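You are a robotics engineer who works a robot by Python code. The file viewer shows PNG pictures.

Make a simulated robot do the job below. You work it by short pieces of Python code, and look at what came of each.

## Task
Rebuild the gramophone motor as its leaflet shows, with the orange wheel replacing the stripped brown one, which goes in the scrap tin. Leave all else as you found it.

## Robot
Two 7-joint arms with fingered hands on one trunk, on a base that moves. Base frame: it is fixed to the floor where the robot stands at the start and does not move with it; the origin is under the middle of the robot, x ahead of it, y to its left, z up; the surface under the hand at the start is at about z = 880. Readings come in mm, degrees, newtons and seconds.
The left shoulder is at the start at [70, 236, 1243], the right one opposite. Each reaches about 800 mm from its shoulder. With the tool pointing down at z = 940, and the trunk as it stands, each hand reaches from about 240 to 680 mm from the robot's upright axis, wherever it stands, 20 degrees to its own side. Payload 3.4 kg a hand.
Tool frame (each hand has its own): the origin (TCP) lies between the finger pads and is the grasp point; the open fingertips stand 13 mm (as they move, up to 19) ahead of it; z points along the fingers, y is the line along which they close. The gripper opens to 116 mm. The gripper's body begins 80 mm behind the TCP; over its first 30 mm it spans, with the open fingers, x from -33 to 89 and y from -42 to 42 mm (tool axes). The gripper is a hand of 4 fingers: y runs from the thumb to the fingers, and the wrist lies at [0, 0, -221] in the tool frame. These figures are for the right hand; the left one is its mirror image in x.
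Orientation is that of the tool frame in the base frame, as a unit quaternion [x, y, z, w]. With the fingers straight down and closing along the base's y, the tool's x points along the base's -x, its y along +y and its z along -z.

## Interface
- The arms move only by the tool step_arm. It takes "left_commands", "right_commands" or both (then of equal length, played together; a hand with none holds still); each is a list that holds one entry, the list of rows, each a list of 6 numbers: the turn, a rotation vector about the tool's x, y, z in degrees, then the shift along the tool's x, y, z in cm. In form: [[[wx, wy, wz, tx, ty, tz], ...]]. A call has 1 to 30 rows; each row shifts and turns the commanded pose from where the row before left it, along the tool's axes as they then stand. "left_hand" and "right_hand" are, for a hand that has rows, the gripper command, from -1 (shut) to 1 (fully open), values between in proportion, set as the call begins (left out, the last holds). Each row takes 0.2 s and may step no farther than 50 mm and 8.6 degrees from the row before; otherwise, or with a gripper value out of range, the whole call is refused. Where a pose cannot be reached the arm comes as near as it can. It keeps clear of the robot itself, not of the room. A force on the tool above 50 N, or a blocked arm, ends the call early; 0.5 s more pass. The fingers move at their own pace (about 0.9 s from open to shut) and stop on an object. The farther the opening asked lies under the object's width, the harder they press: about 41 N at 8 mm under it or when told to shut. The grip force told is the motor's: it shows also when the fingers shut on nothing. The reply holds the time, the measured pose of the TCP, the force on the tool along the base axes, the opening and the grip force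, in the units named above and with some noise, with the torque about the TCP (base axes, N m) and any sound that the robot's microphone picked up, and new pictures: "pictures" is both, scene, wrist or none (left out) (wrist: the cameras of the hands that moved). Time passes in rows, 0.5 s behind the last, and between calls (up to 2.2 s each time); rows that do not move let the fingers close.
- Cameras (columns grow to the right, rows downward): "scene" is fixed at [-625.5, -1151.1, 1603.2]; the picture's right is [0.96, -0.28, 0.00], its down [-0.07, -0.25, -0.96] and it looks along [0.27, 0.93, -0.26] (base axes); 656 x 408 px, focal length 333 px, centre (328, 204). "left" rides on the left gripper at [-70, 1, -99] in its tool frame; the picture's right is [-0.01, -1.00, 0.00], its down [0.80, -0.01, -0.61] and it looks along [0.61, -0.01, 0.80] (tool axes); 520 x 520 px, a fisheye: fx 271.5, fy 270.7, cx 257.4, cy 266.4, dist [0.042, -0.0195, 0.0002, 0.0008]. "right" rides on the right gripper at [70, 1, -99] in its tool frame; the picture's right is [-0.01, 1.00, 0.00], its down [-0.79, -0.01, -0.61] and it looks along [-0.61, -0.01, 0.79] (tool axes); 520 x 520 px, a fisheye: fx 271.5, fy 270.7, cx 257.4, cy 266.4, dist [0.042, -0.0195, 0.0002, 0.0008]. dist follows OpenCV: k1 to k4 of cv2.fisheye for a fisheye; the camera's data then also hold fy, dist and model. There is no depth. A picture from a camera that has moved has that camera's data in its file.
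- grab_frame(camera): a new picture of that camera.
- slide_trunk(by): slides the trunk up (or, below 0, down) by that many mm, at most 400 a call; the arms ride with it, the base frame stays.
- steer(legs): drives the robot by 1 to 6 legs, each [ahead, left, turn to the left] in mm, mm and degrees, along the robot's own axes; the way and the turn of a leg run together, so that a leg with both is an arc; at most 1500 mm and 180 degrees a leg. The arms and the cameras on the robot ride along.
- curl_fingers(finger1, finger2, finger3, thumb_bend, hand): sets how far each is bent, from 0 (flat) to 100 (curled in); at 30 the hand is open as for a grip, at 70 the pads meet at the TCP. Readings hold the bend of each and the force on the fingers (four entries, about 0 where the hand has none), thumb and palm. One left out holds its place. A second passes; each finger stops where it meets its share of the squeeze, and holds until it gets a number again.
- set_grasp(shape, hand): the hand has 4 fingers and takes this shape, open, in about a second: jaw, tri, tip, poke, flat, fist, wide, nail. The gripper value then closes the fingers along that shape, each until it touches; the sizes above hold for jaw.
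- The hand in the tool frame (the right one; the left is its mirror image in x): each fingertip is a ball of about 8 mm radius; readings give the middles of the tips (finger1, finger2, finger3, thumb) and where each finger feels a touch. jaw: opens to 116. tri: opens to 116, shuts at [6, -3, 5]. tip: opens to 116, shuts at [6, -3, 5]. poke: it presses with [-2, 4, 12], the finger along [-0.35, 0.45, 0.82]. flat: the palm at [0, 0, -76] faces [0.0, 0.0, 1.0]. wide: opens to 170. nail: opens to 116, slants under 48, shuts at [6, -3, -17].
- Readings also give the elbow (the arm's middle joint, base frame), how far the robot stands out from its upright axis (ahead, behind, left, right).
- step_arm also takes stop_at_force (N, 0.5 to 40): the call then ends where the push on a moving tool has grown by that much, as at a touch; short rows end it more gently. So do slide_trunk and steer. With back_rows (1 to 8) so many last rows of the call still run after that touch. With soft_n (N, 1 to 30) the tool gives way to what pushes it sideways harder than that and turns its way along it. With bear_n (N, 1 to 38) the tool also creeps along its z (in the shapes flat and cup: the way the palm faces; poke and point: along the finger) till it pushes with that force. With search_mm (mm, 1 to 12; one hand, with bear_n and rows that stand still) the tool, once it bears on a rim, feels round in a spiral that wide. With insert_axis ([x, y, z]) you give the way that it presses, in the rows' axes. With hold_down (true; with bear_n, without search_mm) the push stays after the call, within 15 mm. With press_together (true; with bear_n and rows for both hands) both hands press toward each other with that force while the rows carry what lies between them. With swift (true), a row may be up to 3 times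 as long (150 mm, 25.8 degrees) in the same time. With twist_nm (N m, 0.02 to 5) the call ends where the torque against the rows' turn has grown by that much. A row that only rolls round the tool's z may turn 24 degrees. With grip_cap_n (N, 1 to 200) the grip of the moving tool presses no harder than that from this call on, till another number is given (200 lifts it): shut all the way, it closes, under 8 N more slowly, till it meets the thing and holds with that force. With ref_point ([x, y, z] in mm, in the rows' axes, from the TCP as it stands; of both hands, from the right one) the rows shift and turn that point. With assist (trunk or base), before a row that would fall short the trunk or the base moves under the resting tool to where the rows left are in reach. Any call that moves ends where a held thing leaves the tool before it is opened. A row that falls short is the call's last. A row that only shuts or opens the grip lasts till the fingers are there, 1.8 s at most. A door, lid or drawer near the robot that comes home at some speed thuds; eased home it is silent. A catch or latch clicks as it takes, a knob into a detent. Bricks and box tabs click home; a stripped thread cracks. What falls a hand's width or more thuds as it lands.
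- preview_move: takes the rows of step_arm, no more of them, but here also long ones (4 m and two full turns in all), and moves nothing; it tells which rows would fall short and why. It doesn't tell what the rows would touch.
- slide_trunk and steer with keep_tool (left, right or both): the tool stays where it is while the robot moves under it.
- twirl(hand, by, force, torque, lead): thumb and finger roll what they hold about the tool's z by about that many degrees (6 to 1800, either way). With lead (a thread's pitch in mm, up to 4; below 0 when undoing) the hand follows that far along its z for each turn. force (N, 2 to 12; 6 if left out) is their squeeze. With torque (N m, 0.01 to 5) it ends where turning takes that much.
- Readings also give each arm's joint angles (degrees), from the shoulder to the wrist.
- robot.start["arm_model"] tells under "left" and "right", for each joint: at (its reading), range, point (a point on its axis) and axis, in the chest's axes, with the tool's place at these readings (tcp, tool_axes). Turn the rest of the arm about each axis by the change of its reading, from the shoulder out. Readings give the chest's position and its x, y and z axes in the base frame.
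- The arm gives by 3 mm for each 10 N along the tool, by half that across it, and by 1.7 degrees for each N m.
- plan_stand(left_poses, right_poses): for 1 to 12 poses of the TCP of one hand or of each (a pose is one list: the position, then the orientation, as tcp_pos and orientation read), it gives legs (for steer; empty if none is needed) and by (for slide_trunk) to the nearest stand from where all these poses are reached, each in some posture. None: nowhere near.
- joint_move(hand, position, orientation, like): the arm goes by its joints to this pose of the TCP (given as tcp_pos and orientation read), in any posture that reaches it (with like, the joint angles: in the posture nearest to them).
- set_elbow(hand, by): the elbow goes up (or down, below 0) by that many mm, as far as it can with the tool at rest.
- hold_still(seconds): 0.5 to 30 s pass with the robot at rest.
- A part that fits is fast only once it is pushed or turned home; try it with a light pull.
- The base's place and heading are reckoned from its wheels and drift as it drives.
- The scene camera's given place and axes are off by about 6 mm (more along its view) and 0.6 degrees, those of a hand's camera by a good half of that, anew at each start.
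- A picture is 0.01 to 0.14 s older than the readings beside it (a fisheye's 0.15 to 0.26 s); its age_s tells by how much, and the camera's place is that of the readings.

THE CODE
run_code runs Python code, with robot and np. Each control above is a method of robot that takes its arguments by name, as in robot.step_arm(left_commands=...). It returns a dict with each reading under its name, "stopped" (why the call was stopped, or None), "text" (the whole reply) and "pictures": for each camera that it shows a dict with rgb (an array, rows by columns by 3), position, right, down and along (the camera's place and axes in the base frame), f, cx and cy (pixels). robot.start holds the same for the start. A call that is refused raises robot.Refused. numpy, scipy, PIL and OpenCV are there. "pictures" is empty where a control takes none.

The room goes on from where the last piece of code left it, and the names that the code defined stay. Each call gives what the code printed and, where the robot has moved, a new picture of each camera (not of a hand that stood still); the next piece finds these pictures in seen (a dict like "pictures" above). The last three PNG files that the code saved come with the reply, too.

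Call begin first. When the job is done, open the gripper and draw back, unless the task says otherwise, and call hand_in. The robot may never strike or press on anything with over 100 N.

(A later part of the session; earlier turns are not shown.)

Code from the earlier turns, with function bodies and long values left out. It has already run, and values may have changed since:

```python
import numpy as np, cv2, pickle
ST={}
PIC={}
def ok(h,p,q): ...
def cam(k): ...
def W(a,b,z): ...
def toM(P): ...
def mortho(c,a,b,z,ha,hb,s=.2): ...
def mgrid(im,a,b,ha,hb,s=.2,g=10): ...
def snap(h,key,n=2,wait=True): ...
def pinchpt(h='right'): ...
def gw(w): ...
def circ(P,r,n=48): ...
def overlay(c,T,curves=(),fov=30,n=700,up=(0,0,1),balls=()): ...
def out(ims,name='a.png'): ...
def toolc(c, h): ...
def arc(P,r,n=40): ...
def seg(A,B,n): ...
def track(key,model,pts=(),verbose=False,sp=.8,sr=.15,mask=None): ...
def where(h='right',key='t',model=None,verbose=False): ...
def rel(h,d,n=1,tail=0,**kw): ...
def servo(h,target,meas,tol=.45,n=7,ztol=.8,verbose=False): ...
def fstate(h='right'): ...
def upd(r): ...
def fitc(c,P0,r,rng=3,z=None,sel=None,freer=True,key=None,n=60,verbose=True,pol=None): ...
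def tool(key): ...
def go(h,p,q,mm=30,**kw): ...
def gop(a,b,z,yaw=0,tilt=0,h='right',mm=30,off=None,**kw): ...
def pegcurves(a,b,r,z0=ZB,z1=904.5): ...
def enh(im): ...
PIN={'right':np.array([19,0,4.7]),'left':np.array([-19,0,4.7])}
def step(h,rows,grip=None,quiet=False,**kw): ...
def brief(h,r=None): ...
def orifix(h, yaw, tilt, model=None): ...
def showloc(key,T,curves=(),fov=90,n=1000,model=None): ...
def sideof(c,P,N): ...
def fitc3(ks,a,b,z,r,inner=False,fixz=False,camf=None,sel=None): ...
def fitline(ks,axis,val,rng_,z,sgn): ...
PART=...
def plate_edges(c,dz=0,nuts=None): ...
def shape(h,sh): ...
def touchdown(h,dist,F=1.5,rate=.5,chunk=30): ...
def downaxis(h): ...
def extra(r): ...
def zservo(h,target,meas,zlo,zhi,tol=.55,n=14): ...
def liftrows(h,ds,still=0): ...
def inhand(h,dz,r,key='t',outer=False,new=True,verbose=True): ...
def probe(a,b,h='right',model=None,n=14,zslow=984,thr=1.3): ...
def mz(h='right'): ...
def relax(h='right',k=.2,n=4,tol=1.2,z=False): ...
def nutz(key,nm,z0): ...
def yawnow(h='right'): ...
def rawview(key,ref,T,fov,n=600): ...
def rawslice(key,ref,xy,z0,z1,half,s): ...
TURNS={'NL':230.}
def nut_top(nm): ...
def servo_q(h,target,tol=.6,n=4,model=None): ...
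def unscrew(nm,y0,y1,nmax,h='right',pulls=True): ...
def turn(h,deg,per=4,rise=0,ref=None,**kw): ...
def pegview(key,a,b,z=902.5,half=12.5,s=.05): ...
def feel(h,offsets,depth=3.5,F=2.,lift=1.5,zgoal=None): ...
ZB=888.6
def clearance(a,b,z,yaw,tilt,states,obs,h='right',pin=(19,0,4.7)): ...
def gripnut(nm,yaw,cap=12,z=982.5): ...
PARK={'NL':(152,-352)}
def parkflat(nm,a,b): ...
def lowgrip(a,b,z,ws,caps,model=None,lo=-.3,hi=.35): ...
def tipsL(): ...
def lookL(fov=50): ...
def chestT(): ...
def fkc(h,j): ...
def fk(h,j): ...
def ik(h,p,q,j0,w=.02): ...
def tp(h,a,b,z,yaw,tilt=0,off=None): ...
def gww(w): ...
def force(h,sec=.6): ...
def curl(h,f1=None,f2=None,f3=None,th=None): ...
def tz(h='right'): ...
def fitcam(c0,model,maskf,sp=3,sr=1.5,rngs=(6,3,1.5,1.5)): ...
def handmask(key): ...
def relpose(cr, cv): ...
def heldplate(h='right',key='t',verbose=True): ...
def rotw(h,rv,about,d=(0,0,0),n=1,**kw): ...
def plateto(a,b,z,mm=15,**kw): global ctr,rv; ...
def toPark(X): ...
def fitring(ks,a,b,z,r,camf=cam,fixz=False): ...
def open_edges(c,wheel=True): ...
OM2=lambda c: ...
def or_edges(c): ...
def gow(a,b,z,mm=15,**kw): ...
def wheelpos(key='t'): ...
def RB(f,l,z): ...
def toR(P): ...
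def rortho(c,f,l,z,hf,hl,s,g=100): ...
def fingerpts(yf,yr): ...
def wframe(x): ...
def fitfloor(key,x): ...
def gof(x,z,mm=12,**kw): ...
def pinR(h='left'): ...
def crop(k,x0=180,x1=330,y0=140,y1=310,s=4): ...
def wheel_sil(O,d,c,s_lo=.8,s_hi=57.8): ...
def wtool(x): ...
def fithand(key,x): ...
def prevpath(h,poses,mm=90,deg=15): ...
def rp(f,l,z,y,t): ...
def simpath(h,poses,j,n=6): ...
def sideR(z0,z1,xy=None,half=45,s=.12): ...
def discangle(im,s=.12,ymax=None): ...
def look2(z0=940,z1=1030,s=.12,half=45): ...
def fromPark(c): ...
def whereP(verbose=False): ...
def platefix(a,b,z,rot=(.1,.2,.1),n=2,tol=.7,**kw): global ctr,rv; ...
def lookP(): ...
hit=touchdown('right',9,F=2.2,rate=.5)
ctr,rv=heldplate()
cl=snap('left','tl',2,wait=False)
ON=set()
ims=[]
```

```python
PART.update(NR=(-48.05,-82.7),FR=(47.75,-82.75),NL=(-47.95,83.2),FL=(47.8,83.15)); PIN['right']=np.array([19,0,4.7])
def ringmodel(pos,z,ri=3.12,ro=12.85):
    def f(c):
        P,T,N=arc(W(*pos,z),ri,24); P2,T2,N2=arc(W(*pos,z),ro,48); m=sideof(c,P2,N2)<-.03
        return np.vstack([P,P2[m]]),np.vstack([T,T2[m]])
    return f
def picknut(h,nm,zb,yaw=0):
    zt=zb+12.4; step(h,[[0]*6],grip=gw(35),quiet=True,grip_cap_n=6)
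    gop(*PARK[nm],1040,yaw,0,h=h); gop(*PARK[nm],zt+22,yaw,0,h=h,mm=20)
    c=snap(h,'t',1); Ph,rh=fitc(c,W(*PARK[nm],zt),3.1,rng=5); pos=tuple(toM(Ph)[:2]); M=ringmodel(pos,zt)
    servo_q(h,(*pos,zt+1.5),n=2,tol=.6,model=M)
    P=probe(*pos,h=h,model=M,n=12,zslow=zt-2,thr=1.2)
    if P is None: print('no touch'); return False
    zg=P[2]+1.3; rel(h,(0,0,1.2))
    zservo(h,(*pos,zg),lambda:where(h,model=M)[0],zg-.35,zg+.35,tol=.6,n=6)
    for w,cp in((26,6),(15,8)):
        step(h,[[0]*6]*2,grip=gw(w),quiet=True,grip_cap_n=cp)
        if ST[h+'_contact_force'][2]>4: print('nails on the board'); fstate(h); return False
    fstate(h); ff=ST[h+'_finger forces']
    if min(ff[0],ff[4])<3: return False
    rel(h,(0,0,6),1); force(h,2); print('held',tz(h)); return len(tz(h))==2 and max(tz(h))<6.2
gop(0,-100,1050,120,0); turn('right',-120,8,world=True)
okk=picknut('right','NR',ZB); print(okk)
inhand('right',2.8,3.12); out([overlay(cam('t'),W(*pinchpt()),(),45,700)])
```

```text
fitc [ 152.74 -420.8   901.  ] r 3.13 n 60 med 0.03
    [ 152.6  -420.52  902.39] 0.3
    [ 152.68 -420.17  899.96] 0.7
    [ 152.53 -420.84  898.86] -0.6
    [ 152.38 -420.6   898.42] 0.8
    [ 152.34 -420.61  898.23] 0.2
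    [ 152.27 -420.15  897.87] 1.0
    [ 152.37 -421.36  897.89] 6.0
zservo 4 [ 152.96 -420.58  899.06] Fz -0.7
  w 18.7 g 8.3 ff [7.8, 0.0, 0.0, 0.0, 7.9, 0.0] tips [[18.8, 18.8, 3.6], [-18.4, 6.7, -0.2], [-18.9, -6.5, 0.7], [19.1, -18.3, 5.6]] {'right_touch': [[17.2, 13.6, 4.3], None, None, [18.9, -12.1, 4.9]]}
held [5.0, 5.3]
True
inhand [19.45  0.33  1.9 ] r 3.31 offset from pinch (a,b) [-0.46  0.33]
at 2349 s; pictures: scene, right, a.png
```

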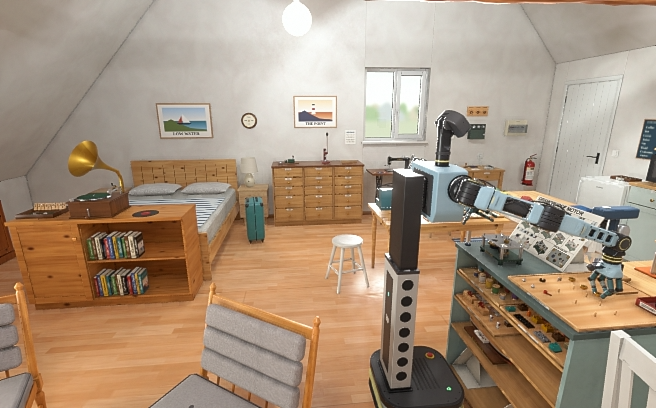

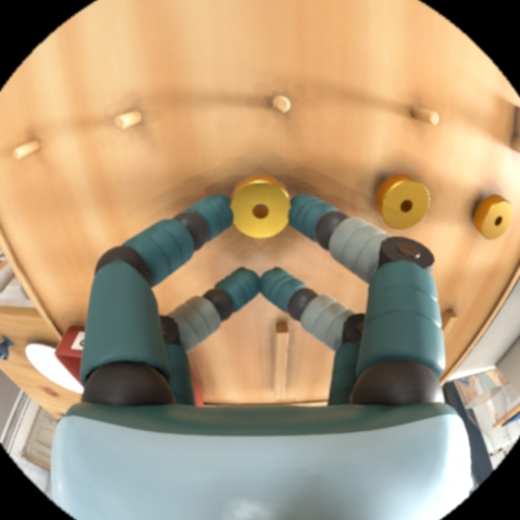

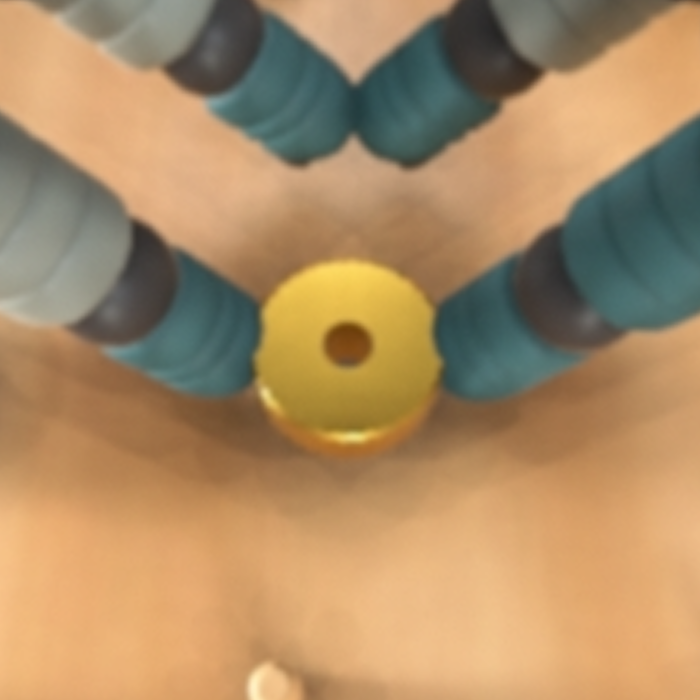

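```python
for i in range(4): force('right',3); print([t for t in ST['right_touch'] if t],ST['right_finger forces'][0])
OB={'bush':(3,-31.1,11.7,989),'spindle':(3,-31.1,5,1008.5),'ppin':(26.8,44.4,2.6,984),'lpin':(4,-60.9,2.6,984),'arbor':(-4.05,47.6,3.6,986)}
for nm in('NR','NL','FR','FL'):
    print(nm,[(y,float(clearance(*PART[nm],982.5,y,0,[(24.5,24.5),(20,12),(18,7)],OB)[0])) for y in range(-20,320,15)])
```

```text
[[17.8, 13.3, 3.0], [18.7, -11.7, 5.1]] 7.9
[[18.1, 13.2, 4.2], [18.6, -11.5, 5.1]] 7.9
[[17.6, 13.2, 3.6], [19.6, -11.9, 5.1]] 7.8
[[18.1, 12.8, 4.4], [18.3, -12.0, 4.7]] 7.8
NR [(-20, 1.4), (-5, 1.5), (10, 4.8), (25, 8.4), (40, 5.4), (55, -0.1), (70, 3.6), (85, 4.6), (100, 4.7), (115, 14.8), (130, 15.8), (145, 16.9), (160, 24.3), (175, 32.4), (190, 40.5), (205, 47.9), (220, 43.3), (235, 37.2), (250, 30.0), (265, 23.1), (280, 18.0), (295, 16.5), (310, 15.8)]
NL [(-20, 4.1), (-5, -1.5), (10, 2.9), (25, 13.4), (40, 15.9), (55, 14.8), (70, 18.1), (85, 24.5), (100, 31.9), (115, 39.1), (130, 44.4), (145, 46.5), (160, 41.8), (175, 35.3), (190, 27.8), (205, 20.8), (220, 15.9), (235, 14.8), (250, 18.1), (265, 7.4), (280, -1.1), (295, 1.2), (310, 5.8)]
FR [(-20, 39.5), (-5, 32.0), (10, 24.4), (25, 16.2), (40, 12.2), (55, 10.7), (70, 5.3), (85, -0.6), (100, 1.8), (115, -5.7), (130, -2.1), (145, -0.2), (160, 0.1), (175, -2.2), (190, -6.1), (205, 3.1), (220, 12.2), (235, 10.7), (250, 10.4), (265, 14.4), (280, 20.8), (295, 27.8), (310, 34.2)]
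FL [(-20, 6.7), (-5, 11.2), (10, 17.9), (25, 24.8), (40, 30.4), (55, 35.1), (70, 34.5), (85, 29.8), (100, 23.9), (115, 17.0), (130, 10.5), (145, 6.4), (160, 6.7), (175, 4.3), (190, 2.8), (205, -7.5), (220, -6.1), (235, -4.5), (250, -5.0), (265, -5.9), (280, -6.1), (295, 4.2), (310, 10.5)]
at 2361 s; pictures: scene
```

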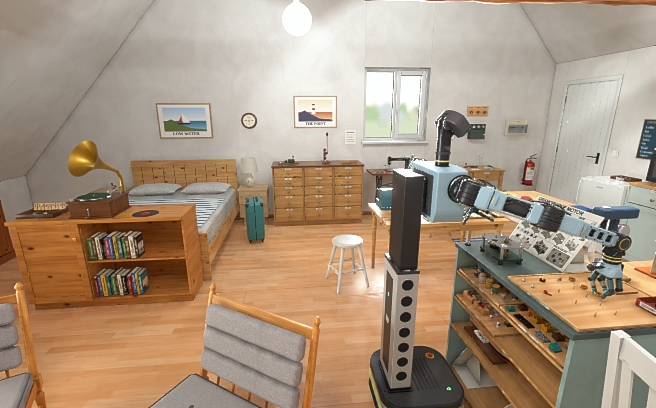

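```python
def holepos(h,dz=2.2,r=3.15,model=None):
    P,q=where(h,model=model); c=PIC['t']['loc']; Ph,rh=fitc(c,W(*P)+[0,0,dz],r,verbose=False,rng=3); o=toM(Ph); o[2]=P[2]; return o
def placenut(h,nm,yaw):
    rel(h,(0,0,20),2); P=pinchpt(h); gop(P[0],P[1],1030,yawnow(h),0,h=h,mm=22); gop(*PART[nm],1030,yawnow(h),0,h=h,mm=25)
    turn(h,yaw-yawnow(h),8,world=True); print(tz(h))
    gop(*PART[nm],1000,yaw,0,h=h,mm=10); orifix(h,yaw,0)
    servo(h,(*PART[nm],996.5),lambda:holepos(h),tol=.4,n=5,ztol=1.2); print(tz(h))
    hit=touchdown(h,15,F=1.5,rate=.5); P=holepos(h); print(hit,P,force(h),tz(h)); return P
P=placenut('right','NR',295)
cl=snap('left','tl',2,wait=False); out([showloc('t',W(*PART['NR'],990),fov=50,n=700),overlay(cl,W(*PART['NR'],983),(),12,700)])
```

```text
[4.6, 4.8]
servo right 2 err [0.2  0.24 0.17]
[3.5, 5.2]
  STOP: stopped in row 20 (right hand): the force on the tool changed by as much as was asked; the commanded pose now 
True [-48.53 -82.54 988.95] [ 0.48  0.04 -0.69] [4.9, 4.3]
at 2386 s; pictures: scene, right, a.png
```

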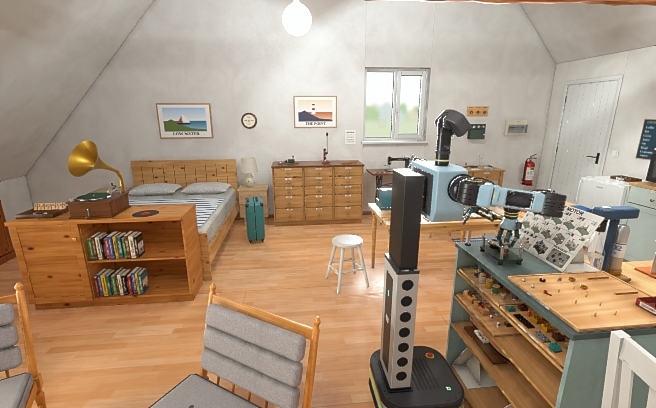

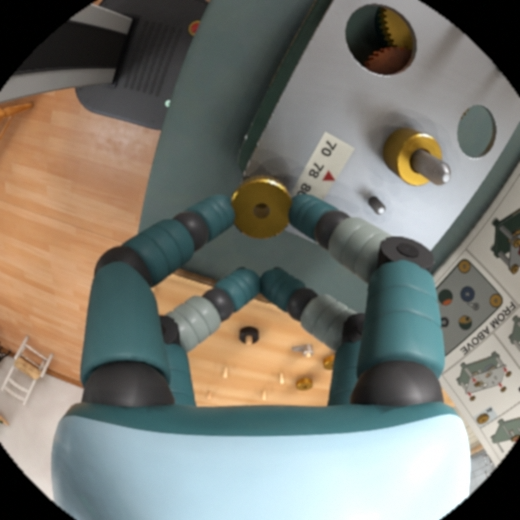

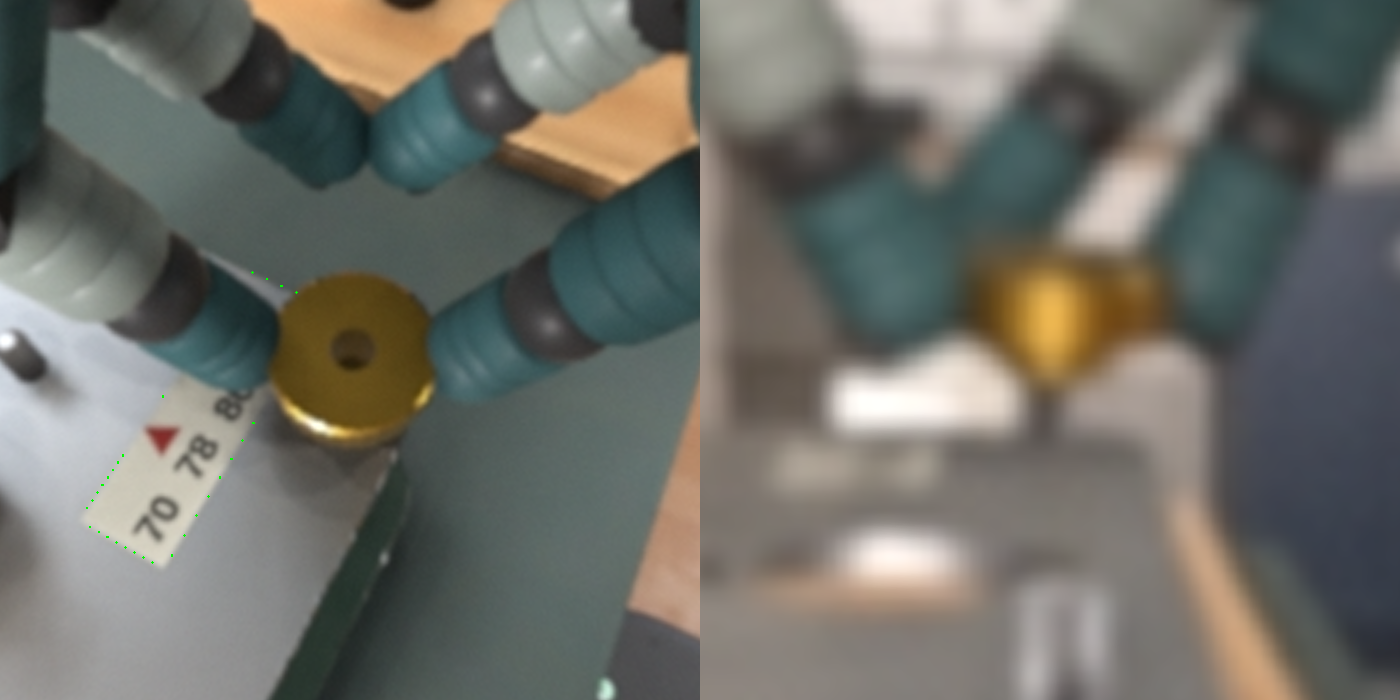

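```python
h='right'; o=PIN[h]; PITCH=1.0
def pressto(h,F0=1.5,n=4):
    for i in range(n):
        F=force(h,.5)
        if F[2]>F0-.6: break
        rel(h,(F[0]*.15,F[1]*.15,-float(np.clip((F0-F[2])*.3,.4,.7))))
    return F
print(pressto(h)); ya=yawnow(h); print(holepos(h))
for i in range(3):
    r=turn(h,-58,6,rise=-.2,ref=(o[0],o[1],4.7),twist_nm=.15); print(yawnow(h),force(h,.5),mz(h),tz(h))
    if r['stopped']: break
TURNS['NR']=ya-yawnow(h); print(holepos(h))
rel(h,(0,0,2.2)); print('pull',force(h,.5),tz(h)); rel(h,(0,0,-1.6)); print(force(h,.5))
```

```text
[0.92 0.34 0.16]
[-48.01 -83.49 986.51]
237.4448609066646 [-0.46  1.95 -0.76] -0.05 [4.5, 4.9]
179.2036461350004 [-0.65  2.13  0.03] -0.008 [3.4, 4.5]
121.50125328458199 [-0.1   4.42 -1.47] 0.015 [3.6, 5.4]
[-48.5  -82.47 986.37]
pull [ 0.37  4.19 -4.34] [4.5, 4.7]
[ 1.14  5.29 -2.55]
at 2402 s; pictures: scene, right
```

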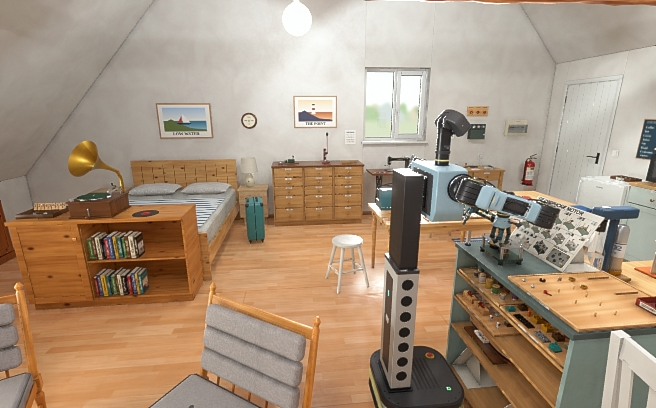

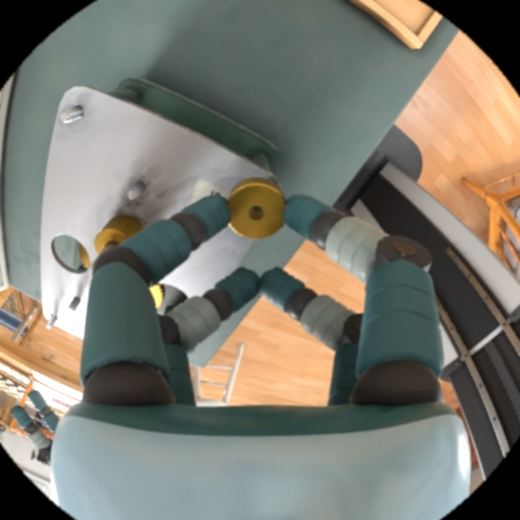

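```python
def nutz(nm,keys,z0):
    x,m,n=fitring(keys,*PART[nm],z0,3.12,camf=lambda k:PIC[k]['loc']); return x
def screw(nm,h,y1,y0,nmax,ztop,cap=8,tw=.13,seg=60):
    o=PIN[h]; ref=(o[0],o[1],4.7)
    for k in range(nmax):
        step(h,[[0]*6],grip=gw(33),quiet=True); where(h,key='k0')
        turn(h,y1-yawnow(h),14,world=True,swift=True,ref=ref)
        if k%3==0: orifix(h,y1,0)
        zt=max(982.7,ztop-3.4); e=servo_q(h,(*PART[nm],zt),tol=.6,n=3)
        x=nutz(nm,['k0','t'],ztop); ztop=float(np.clip(x[2],985,991))
        step(h,[[0]*6]*2,grip=gw(15),quiet=True,grip_cap_n=cap); ff=ST[h+'_finger forces']
        if min(ff[0],ff[4])<2: step(h,[[0]*6]*2,quiet=True); ff=ST[h+'_finger forces']
        if ST[h+'_contact_force'][2]>5 or min(ff[0],ff[4])<2: print('bad grip',ST[h+'_contact_force'],ff); return 'bad',ztop
        ya=yawnow(h); n=int(np.ceil((y1-y0)/seg)); log=[]; tight=False
        for i in range(n):
            r=turn(h,-(y1-y0)/n,6,rise=-PITCH*(y1-y0)/n/360,ref=ref,twist_nm=tw+.05); F=force(h,.5); m=mz(h); log.append((float(m),F.round(1).tolist()))
            if r['stopped'] or m>tw-.04: tight=True; break
            if i<n-1 and np.hypot(F[0],F[1])>1.8: rel(h,(F[0]*.2,F[1]*.2,0))
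        TURNS[nm]+=ya-yawnow(h)
        print(nm,'before: nut',x[:3],'turns now %.2f'%(TURNS[nm]/360),log,'ff',ST[h+'_finger forces'][0],tz(h))
        if tight: return 'tight?',ztop
    return 'on',ztop
res,ztop=screw('NR','right',295,120,10,989.3); print(res,ztop,yawnow())
```

```text
NR before: nut [-48.12 -82.62 989.99] turns now 0.97 [(0.045, [-0.6, -0.9, -0.2]), (0.038, [-1.2, 0.0, -0.1]), (-0.0, [-0.2, 0.4, 0.4])] ff 7.5 [5.3, 4.5]
NR before: nut [-48.12 -82.67 989.56] turns now 1.45 [(-0.011, [-1.0, 0.7, 0.1]), (0.066, [0.5, -0.0, 0.3]), (0.013, [-1.4, 0.5, 0.2])] ff 8.0 [4.5, 3.6]
NR before: nut [-48.2  -82.59 989.22] turns now 1.94 [(0.06, [-1.9, -0.2, 0.6]), (0.05, [0.2, -0.0, -0.2]), (0.052, [2.2, 0.8, 0.1])] ff 7.0 [4.3, 5.3]
NR before: nut [-48.11 -82.61 988.64] turns now 2.43 [(0.021, [0.2, 0.1, 0.5]), (0.042, [-1.3, 2.1, -0.1]), (0.022, [1.1, -1.7, -0.3])] ff 8.0 [4.1, 3.7]
NR before: nut [-48.1  -82.64 988.18] turns now 2.91 [(0.007, [-0.5, -1.1, 0.5]), (0.023, [-0.5, 1.0, 0.2]), (0.025, [-0.5, 1.0, 1.2])] ff 4.4 [4.8, 5.0]
NR before: nut [-48.18 -82.53 987.62] turns now 3.40 [(-0.007, [-2.2, 0.2, 0.1]), (0.059, [-0.7, 0.7, -0.2]), (-0.006, [1.5, 1.1, -0.4])] ff 6.4 [4.5, 3.3]
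NR before: nut [-48.14 -82.6  987.16] turns now 3.88 [(0.01, [-1.6, -2.0, 0.2]), (0.05, [-1.0, 0.4, 0.2]), (0.019, [0.2, 2.0, 0.0])] ff 7.9 [5.2, 5.3]
NR before: nut [-48.17 -82.62 986.48] turns now 4.37 [(0.01, [-0.1, -0.7, -0.1]), (-0.018, [0.2, -0.3, 0.3]), (0.015, [-1.6, -1.8, 0.3])] ff 8.5 [5.5, 4.1]
NR before: nut [-48.18 -82.53 985.95] turns now 4.69 [(-0.002, [-0.9, -1.0, 0.4]), (0.106, [-1.0, 0.3, 1.1])] ff 8.2 [4.5, 4.5]
tight? 985.9518563570919 178.5094292033066
at 2564 s; pictures: scene, right
```

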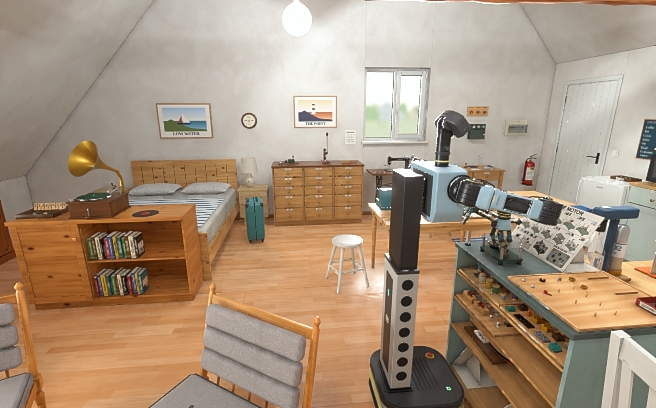

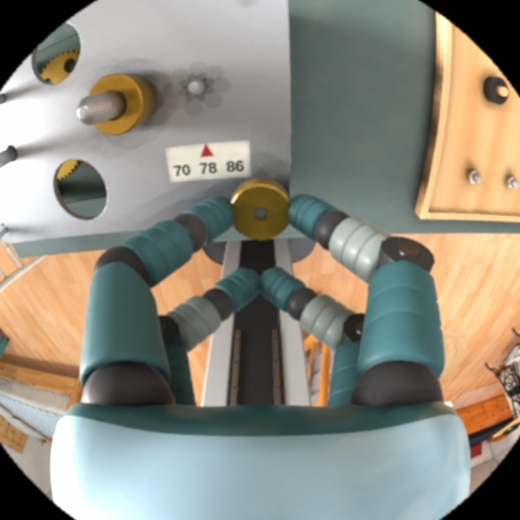

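```python
def mzm(h,n=3):
    v=[]
    for i in range(n):
        upd(robot.hold_still(seconds=.5)); v.append(mz(h))
    return round(float(np.mean(v)),3)
def snug(nm,h,ymin,goal=.14,cap=13):
    o=PIN[h]; step(h,[[0]*6]*2,grip=gw(12),quiet=True,grip_cap_n=cap); m=mzm(h); print('start',m,ST[h+'_finger forces'][0])
    while m<goal and yawnow(h)-8>ymin:
        turn(h,-8,2,ref=(o[0],o[1],4.7),twist_nm=.2); m=mzm(h); TURNS[nm]+=8; print('  ',round(yawnow(h)),m,ST[h+'_finger forces'][0],tz(h),np.round(ST[h+'_contact_force'],1))
    return m
m=snug('NR','right',120)
```

```text
start 0.098 12.7
   171 0.109 13.4 [4.1, 3.8] [-1.4 -0.9  0.1]
   163 0.096 11.4 [3.4, 4.1] [-3.4  2.9  0.5]
   154 0.068 13.6 [3.9, 4.2] [-3.2 -0.4  1.8]
   147 0.146 14.2 [4.3, 3.8] [-1.9 -2.   0.9]
at 2578 s; pictures: scene, right
```

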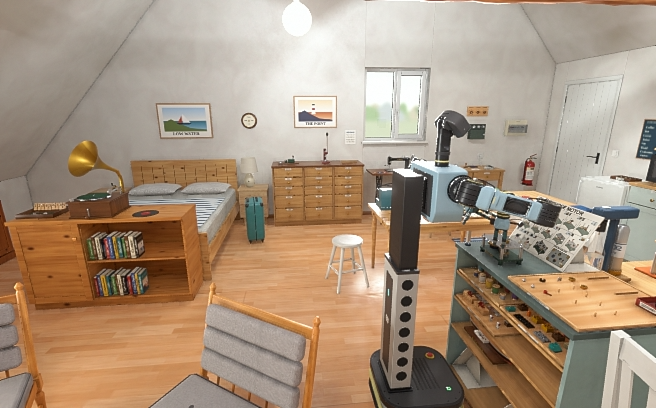

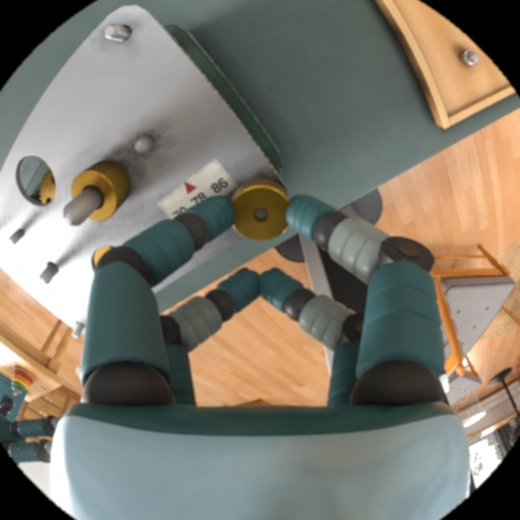

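```python
def finishnut(nm,h,y1):
    o=PIN[h]; step(h,[[0]*6],grip=gw(33),quiet=True); where(h,key='k0'); turn(h,y1-yawnow(h),14,world=True,swift=True,ref=(o[0],o[1],4.7)); where(h,key='k1')
    x=nutz(nm,['k0','k1'],985.6); print(nm,'final',x); rel(h,(0,0,45),3); ON.add(nm); return x
x=finishnut('NR','right',295)
old=[k for k in PIC if k.startswith('ra') and k[2:].isdigit()]
for k in old: track(k,lambda c:plate_edges(c,nuts=[]))
for nm,pos in(('NR',(-47.9,-83)),('NL',(-47.9,83)),('FR',(47.9,-83)),('FL',(47.9,83))): print(nm,fitring(old,*pos,985.4,3.12,camf=lambda k:PIC[k]['loc']))
```

```text
NR final [-48.09 -82.53 985.57   3.31]
NR (array([-47.91, -82.88, 985.95,   3.3 ]), 0.1, 468)
NL (array([-47.82,  82.67, 986.09,   3.4 ]), 0.15, 450)
FR (array([ 47.85, -82.85, 985.95,   3.34]), 0.12, 443)
FL (array([ 47.86,  82.52, 986.27,   3.29]), 0.16, 443)
at 2584 s; pictures: scene, right
```

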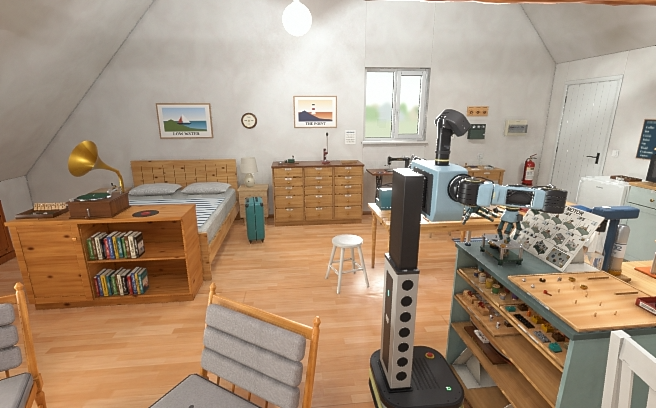

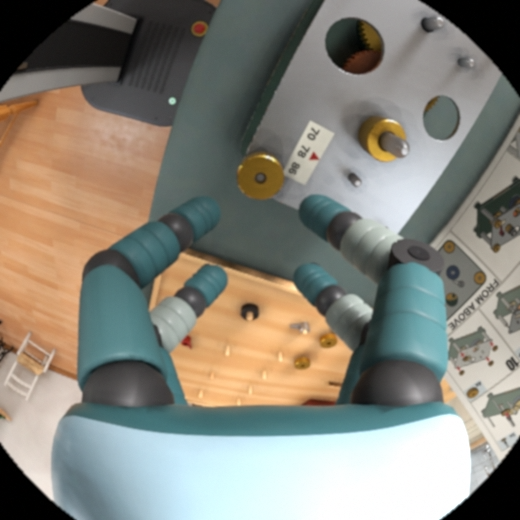

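```python
def startnut(nm,h,y0,seg=60):
    o=PIN[h]; print(pressto(h)); ya=yawnow(h); n=int(np.ceil((ya-y0)/seg))
    for i in range(n):
        r=turn(h,-(ya-y0)/n,6,rise=-.25,ref=(o[0],o[1],4.7),twist_nm=.18); F=force(h,.5); print(round(yawnow(h)),F,mz(h),tz(h))
        if r['stopped']: break
        if np.hypot(F[0],F[1])>1.5 or F[2]<.3: rel(h,(F[0]*.2,F[1]*.2,-.4 if F[2]<.3 else 0))
    TURNS[nm]=ya-yawnow(h); print(holepos(h))
    rel(h,(0,0,2.2)); Fp=force(h,.5); print('pull',Fp,tz(h)); rel(h,(0,0,-2)); return Fp[2]
gop(-20,-150,1040,295,0); turn('right',-295,10,world=True)
if picknut('right','NL',ZB):
    force('right',3); print(tz())
    if max(tz())<6.2:
        P=placenut('right','NL',245)
        if P[2]<990.5: Fp=startnut('NL','right',50)
cl=snap('left','tl',2,wait=False); out([overlay(cl,W(*PART['NL'],983),(),20,700)])
```

```text
Traceback (most recent call last):
  File "code195", line 9, in <module>
    gop(-20,-150,1040,295,0); turn('right',-295,10,world=True)
                              ~~~~^^^^^^^^^^^^^^^^^^^^^^^^^^^^
  File "code79", line 7, in turn
    k=min(n,30); n-=k; r=step(h,[row]*k,ref_point=[float(x) for x in (PIN[h] if ref is None else ref)],**kw)
                         ~~~~^^^^^^^^^^^^^^^^^^^^^^^^^^^^^^^^^^^^^^^^^^^^^^^^^^^^^^^^^^^^^^^^^^^^^^^^^^^^^^^
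  File "code39", line 6, in step
    r=upd(robot.step_arm(**a,**kw))
          ~~~~~~~~~~~~~~^^^^^^^^^^
Refused: row 1 steps farther than a row can; nothing moved
at 2585 s; pictures: scene, right
```

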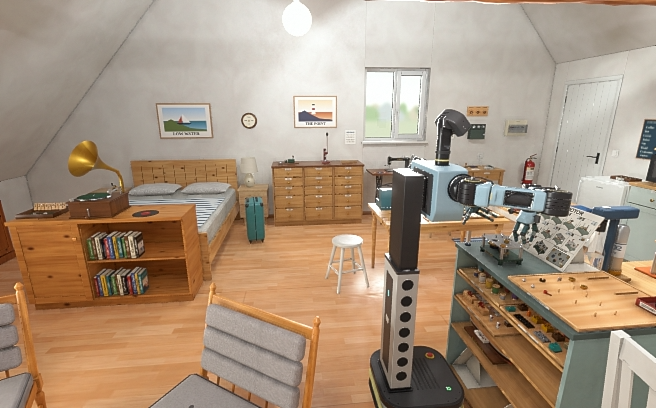

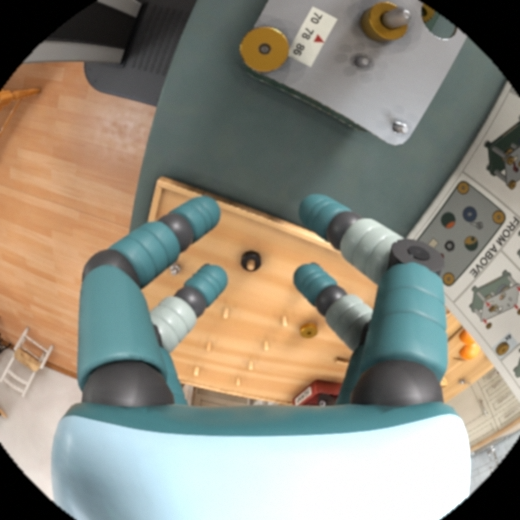

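```python
shape('left','tip'); step('left',[[0]*6],grip=gw(35),quiet=True,grip_cap_n=6)
for s in[(0,280,1050,-60,45),(0,390,1075,-40,35)]:
    if ok('left',*tp('left',*s)): go('left',*tp('left',*s),mm=25)
print(pinchpt('left'),ST['left_joint angles'])
if pinchpt('left')[1]>370:
    p,q=tp('left',0,380,1100,0,0); j,e=ik('left',p,q,np.array([79,76,-74,95,88,-95,-73.]))
    r=upd(robot.joint_move(hand='left',position=[float(x) for x in p],orientation=[float(x) for x in q.as_quat()],like=[float(x) for x in j])); print(r['stopped'],ST['left_joint angles'])
turn('right',0-yawnow(),8,world=True)
if picknut('right','NL',ZB):
    force('right',3); print(tz())
    if max(tz())<6.2:
        P=placenut('right','NL',245)
        if P[2]<990.5: Fp=startnut('NL','right',50)
```

```text
[   3.13  389.17 1076.67] [101.1, 100.0, -104.3, 104.3, -69.5, 60.1, 46.7]
None [85.3, 76.5, -78.8, 94.9, 89.4, -96.6, -73.0]
fitc [ 153.31 -352.08  901.  ] r 3.17 n 60 med 0.02
    [ 153.06 -352.46  902.99] 0.0
    [ 153.08 -352.47  902.93] 0.4
    [ 153.76 -352.82  900.91] -0.2
    [ 152.12 -353.02  899.38] 0.5
    [ 152.57 -351.42  898.65] 2.2
zservo 6 [ 153.27 -351.62  900.21] Fz 0.1
  w 18.6 g 7.9 ff [6.9, 0.1, 0.1, 0.0, 6.9, 0.1] tips [[19.1, 17.3, 4.6], [-19.5, 6.0, 1.0], [-18.8, -6.4, 1.0], [18.0, -17.8, 3.3]] {'right_touch': [[20.5, 13.5, 5.4], None, None, [20.0, -12.0, 4.9]]}
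held [5.4, 4.9]
[4.7, 3.9]
[4.4, 3.7]
servo right 3 err [ 0.18 -0.17 -0.63]
[5.0, 4.8]
  STOP: stopped in row 21 (right hand): the force on the tool changed by as much as was asked; the commanded pose now 
True [-48.87  80.88 986.33] [-0.7  -0.46 -1.41] [5.0, 5.5]
[-2.37 -1.72  1.18]
196 [-4.28  2.71 -1.61] 0.004 [3.8, 5.2]
148 [-0.98  6.85  0.59] 0.03 [4.1, 3.8]
99 [ 3.53  9.15 -1.02] 0.038 [3.9, 3.9]
51 [6.3  4.64 1.68] 0.035 [3.1, 4.5]
[-47.44  83.81 985.22]
pull [ 4.2   1.99 -2.49] [3.5, 3.7]
at 2677 s; pictures: scene, right, left
```

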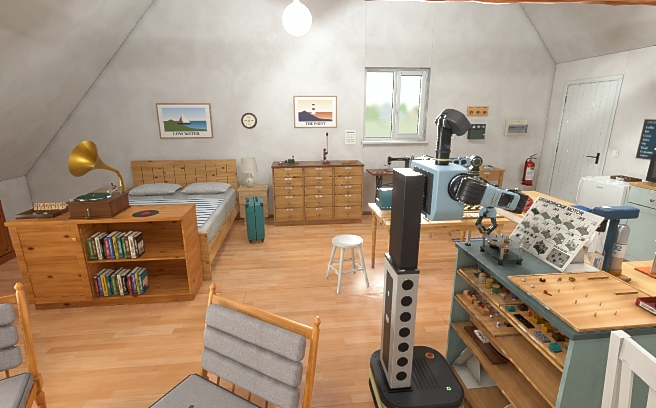

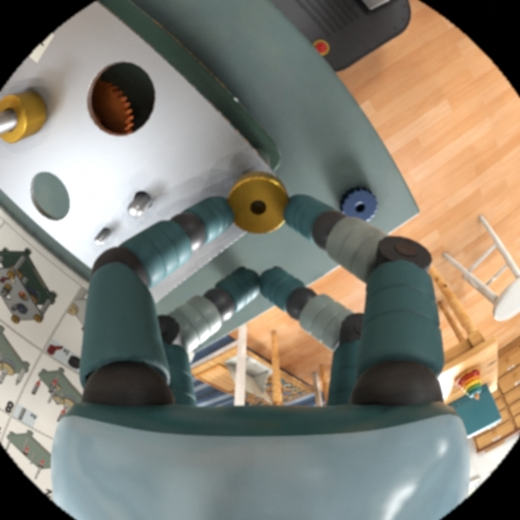

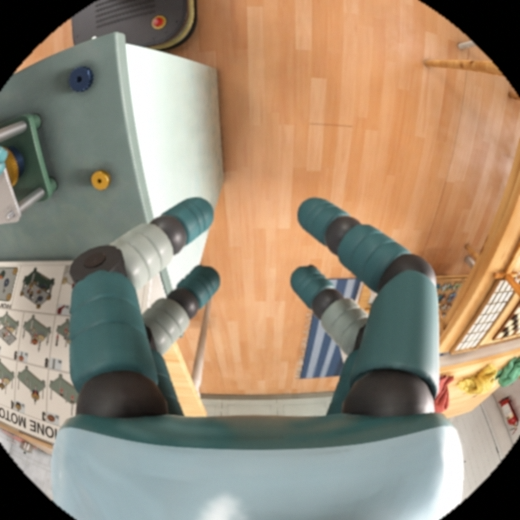

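```python
res,ztop=screw('NL','right',245,55,2,989.8,seg=50); print(res,ztop,yawnow())
step('right',[[0]*6],grip=gw(33),quiet=True); where('right',verbose=True); c=PIC['t']['loc']
out([overlay(c,W(*PART['NL'],985),[circ(W(*PART['NL'],ztop-.5),12.85),circ(W(*PART['NL'],ztop-.5),3.2),plate_edges(c)[0]],60,800)])
```

```text
NL before: nut [-48.13  83.08 989.62] turns now 1.07 [(0.039, [0.4, -0.0, -0.1]), (0.014, [1.2, 3.5, -0.1]), (0.022, [-0.9, 0.7, 0.5]), (0.034, [1.9, 0.8, 0.3])] ff 6.9 [4.2, 4.9]
NL before: nut [-48.16  83.08 988.75] turns now 1.60 [(-0.004, [-0.2, 0.2, 0.0]), (0.054, [-1.3, -0.1, -1.0]), (0.013, [-0.8, 0.3, 0.0]), (0.002, [-2.5, -0.4, -0.8])] ff 8.7 [5.7, 3.2]
on 988.7468077216997 54.57093262192802
track t [-0.04 -0.02  0.05  0.64 -0.7   0.39] n 62 inl 61 med 0.10
at 2720 s; pictures: scene, right, a.png
```

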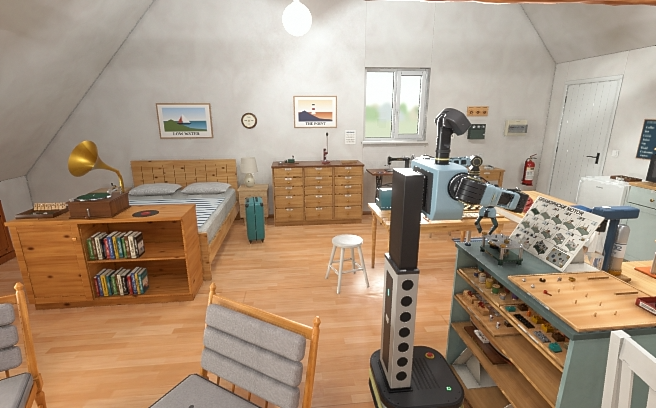

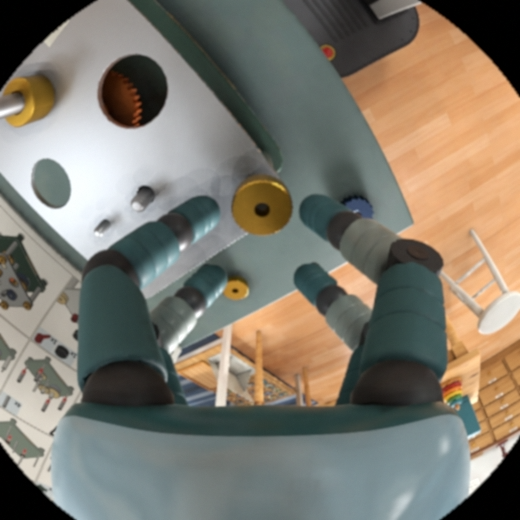

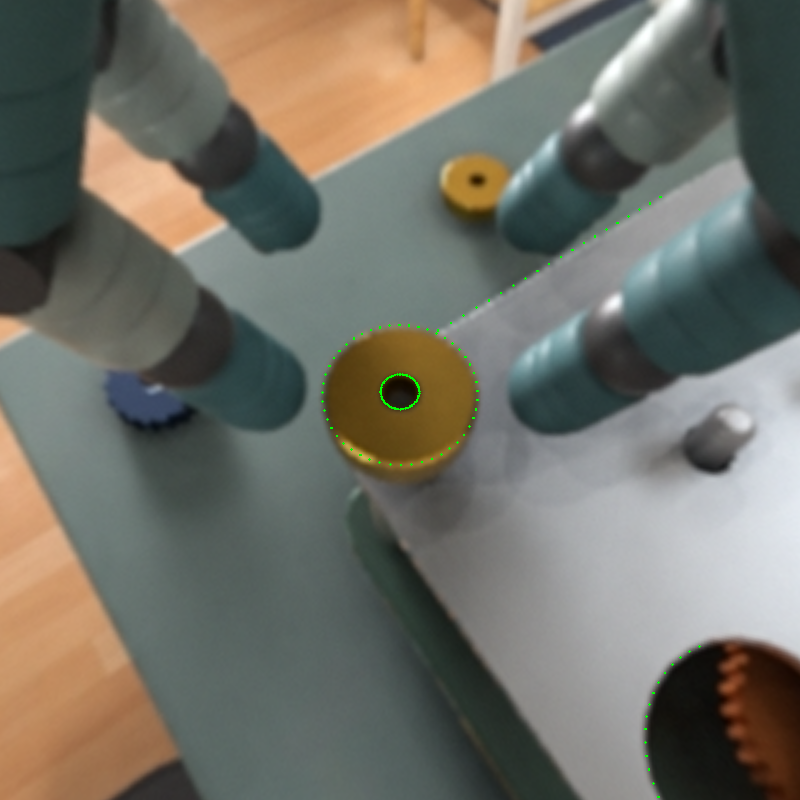

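```python
import inspect
res,ztop=screw('NL','right',245,55,8,988.3,seg=50); print(res,ztop,TURNS['NL']/360)
```

```text
NL before: nut [-47.79  83.44 987.41] turns now 2.12 [(0.004, [0.3, 0.0, 0.4]), (0.059, [-0.5, -1.5, 0.1]), (0.034, [-2.9, -0.9, 0.2]), (0.065, [-3.2, -0.6, -0.2])] ff 8.1 [4.3, 3.8]
NL before: nut [-48.22  83.2  987.83] turns now 2.65 [(-0.001, [-1.3, -1.6, -0.2]), (0.015, [0.6, 0.3, 0.2]), (0.045, [-1.4, 1.7, -0.1]), (0.036, [0.4, 1.4, -0.4])] ff 7.4 [3.9, 4.2]
NL before: nut [-48.21  83.05 987.37] turns now 3.18 [(0.038, [1.3, -0.3, 0.2]), (-0.01, [-1.8, -1.0, -0.3]), (0.044, [0.3, 2.9, -0.5]), (0.07, [0.1, 2.6, -1.8])] ff 7.4 [3.7, 4.0]
NL before: nut [-48.34  83.16 986.58] turns now 3.71 [(0.01, [-0.0, -0.8, -0.1]), (-0.005, [1.3, -1.2, 0.3]), (0.027, [1.2, -2.6, -0.0]), (0.024, [-2.7, -0.9, 0.2])] ff 8.2 [4.8, 4.6]
NL before: nut [-48.32  83.11 986.14] turns now 4.23 [(0.023, [0.2, 0.0, -0.1]), (0.0, [-0.2, 0.3, -1.9]), (0.054, [-3.1, -1.1, -0.4]), (0.06, [-0.7, 1.5, -0.1])] ff 7.8 [4.2, 4.3]
NL before: nut [-48.21  83.03 985.77] turns now 4.36 [(0.093, [-0.2, -0.5, -0.2])] ff 7.6 [4.3, 4.6]
tight? 985.7676206346779 4.364491165105124
at 2845 s; pictures: scene, right
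```

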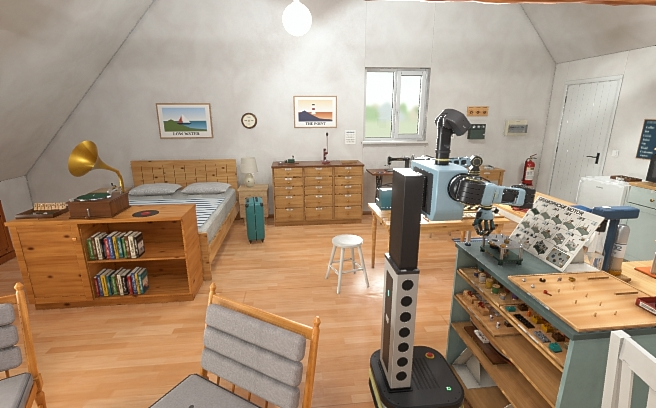

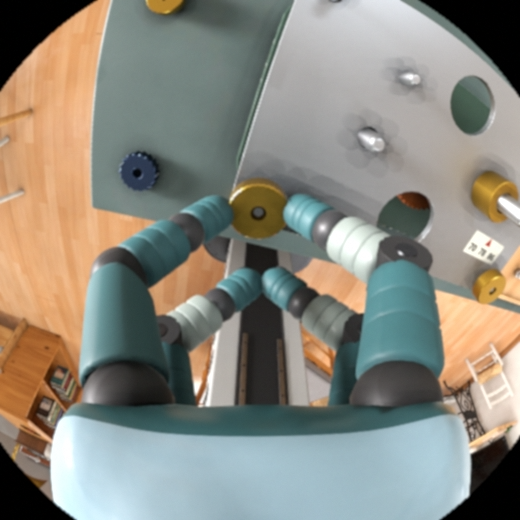

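```python
print(yawnow('right')); m=snug('NL','right',58); print(m,TURNS['NL']/360)
```

```text
197.79271588224302
start 0.096 11.9
   189 0.107 12.1 [3.9, 3.3] [3.  1.9 0.6]
   182 0.162 12.5 [4.2, 3.9] [0.2 2.1 2.3]
0.162 4.408935609549569
at 2854 s; pictures: scene, right
```

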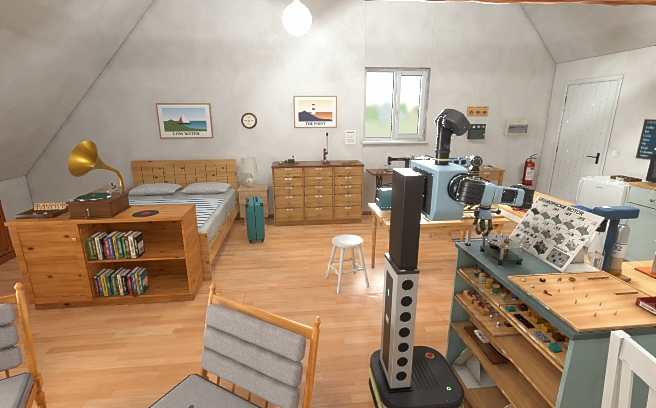

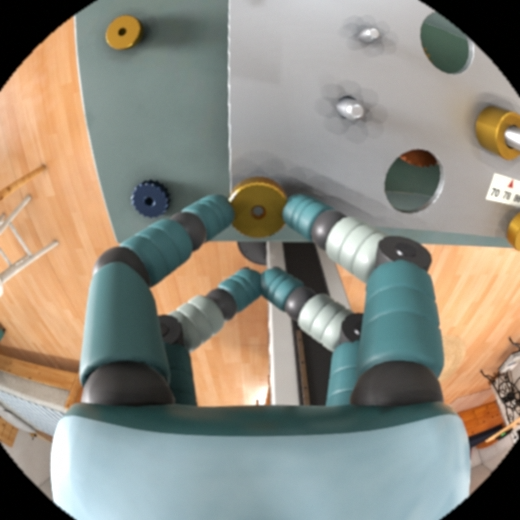

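```python
x=finishnut('NL','right',245)
print(pinchpt('right'), yawnow('right'))
rel('right',(0,0,20),2)
r=turn('right',0-yawnow('right'),8,world=True); print(pinchpt('right'),yawnow('right'), ST['right_joint angles'] if 'right_joint angles' in ST else [k for k in ST if 'joint' in k])
```

```text
NL final [-48.49  83.21 985.6    3.3 ]
[ -48.92   81.4  1025.42] 244.68914036327885
[ -49.6    83.4  1047.72] 0.03527347226806654 [73.6, -10.2, -77.9, 74.0, -110.5, 99.7, 171.9]
at 2867 s; pictures: scene, right
```

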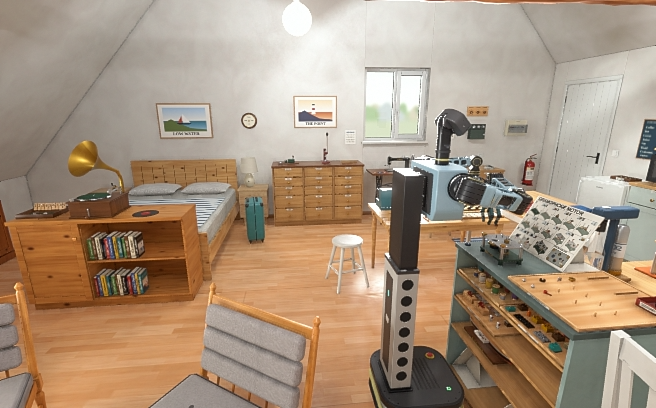

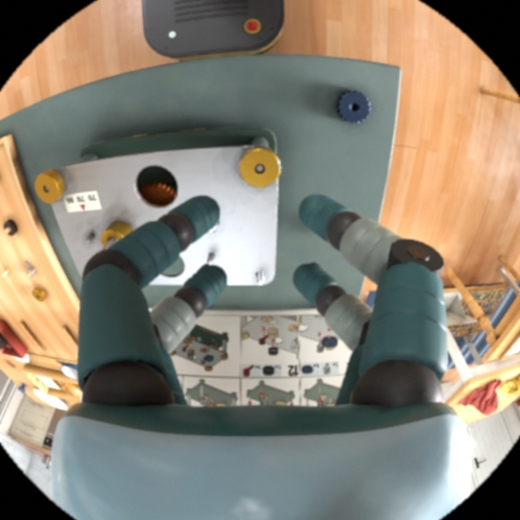

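```python
okk=picknut('right','FR',ZB); print(okk)
```

```text
fitc [ 156.3  -285.04  901.  ] r 3.15 n 60 med 0.02
    [ 156.52 -285.37  902.91] -0.9
    [ 155.42 -285.11  901.26] -0.1
    [ 156.52 -284.37  899.71] -0.1
    [ 155.91 -284.28  899.4 ] 0.6
    [ 156.51 -285.19  898.8 ] 1.9
  zservo: not met
zservo 6 [ 156.75 -286.16  900.24] Fz 0.5
  w 19.1 g 7.9 ff [8.1, 0.0, 0.1, 0.1, 7.9, 0.1] tips [[18.8, 18.9, 4.9], [-18.8, 6.8, 1.0], [-19.4, -7.4, 1.6], [18.8, -16.4, 3.8]] {'right_touch': [[19.4, 13.0, 3.8], None, None, [18.4, -11.8, 3.8]]}
held [3.4, 3.7]
True
at 2893 s; pictures: scene, right
```

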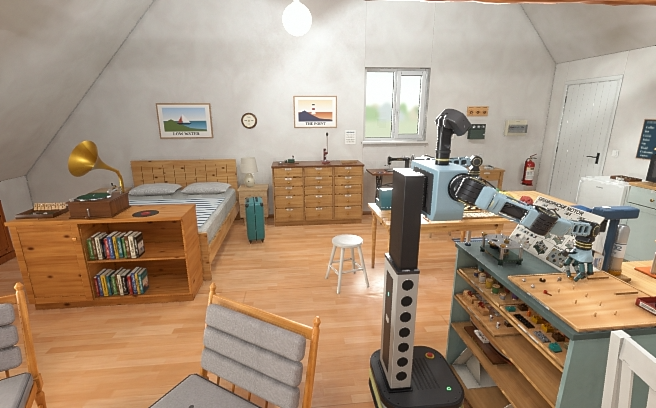

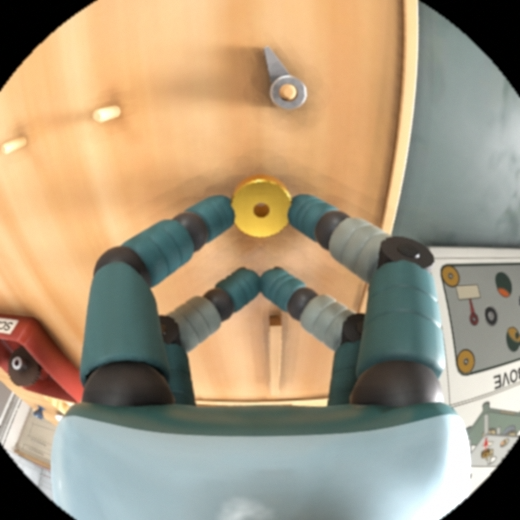

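```python
h='right'
rel(h,(0,0,20),2); P=pinchpt(h); gop(P[0],P[1],1035,0,0,h=h,mm=22); gop(-20,-170,1035,0,0,h=h,mm=25); print(tz(h))
turn(h,304-yawnow(h),8,world=True); print(tz(h),yawnow(h),pinchpt(h))
gop(*PART['FR'],1030,304,0,h=h,mm=20); print(pinchpt(h),yawnow(h),tz(h))
```

```text
[3.9, 5.3]
[3.8, 5.7] 303.9803829836663 [ -19.49 -171.33 1034.98]
[  47.31  -83.62 1030.91] 303.9396587166268 [4.3, 5.4]
at 2909 s; pictures: scene, right
```

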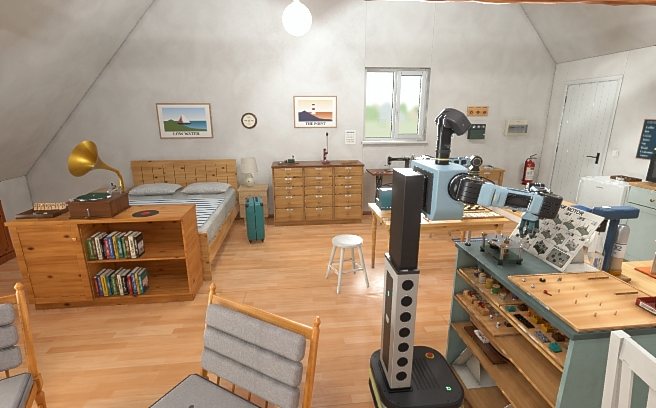

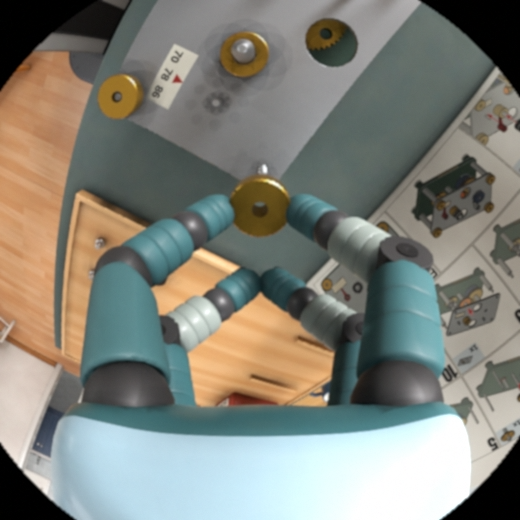

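```python
nm='FR'; yaw=304
gop(*PART[nm],1000,yaw,0,h=h,mm=10); orifix(h,yaw,0)
servo(h,(*PART[nm],996.5),lambda:holepos(h),tol=.4,n=5,ztol=1.2); print(tz(h))
hit=touchdown(h,15,F=1.5,rate=.5); P=holepos(h); print(hit,P,force(h),tz(h))
```

```text
servo right 5 err [ 0.33  1.3  -0.06]
[3.9, 5.4]
  STOP: stopped in row 12 (right hand): the force on the tool changed by as much as was asked; the commanded pose now 
True [ 47.2  -83.27 993.29] [-0.15  0.09 -0.37] [3.7, 5.0]
at 2920 s; pictures: scene, right
```

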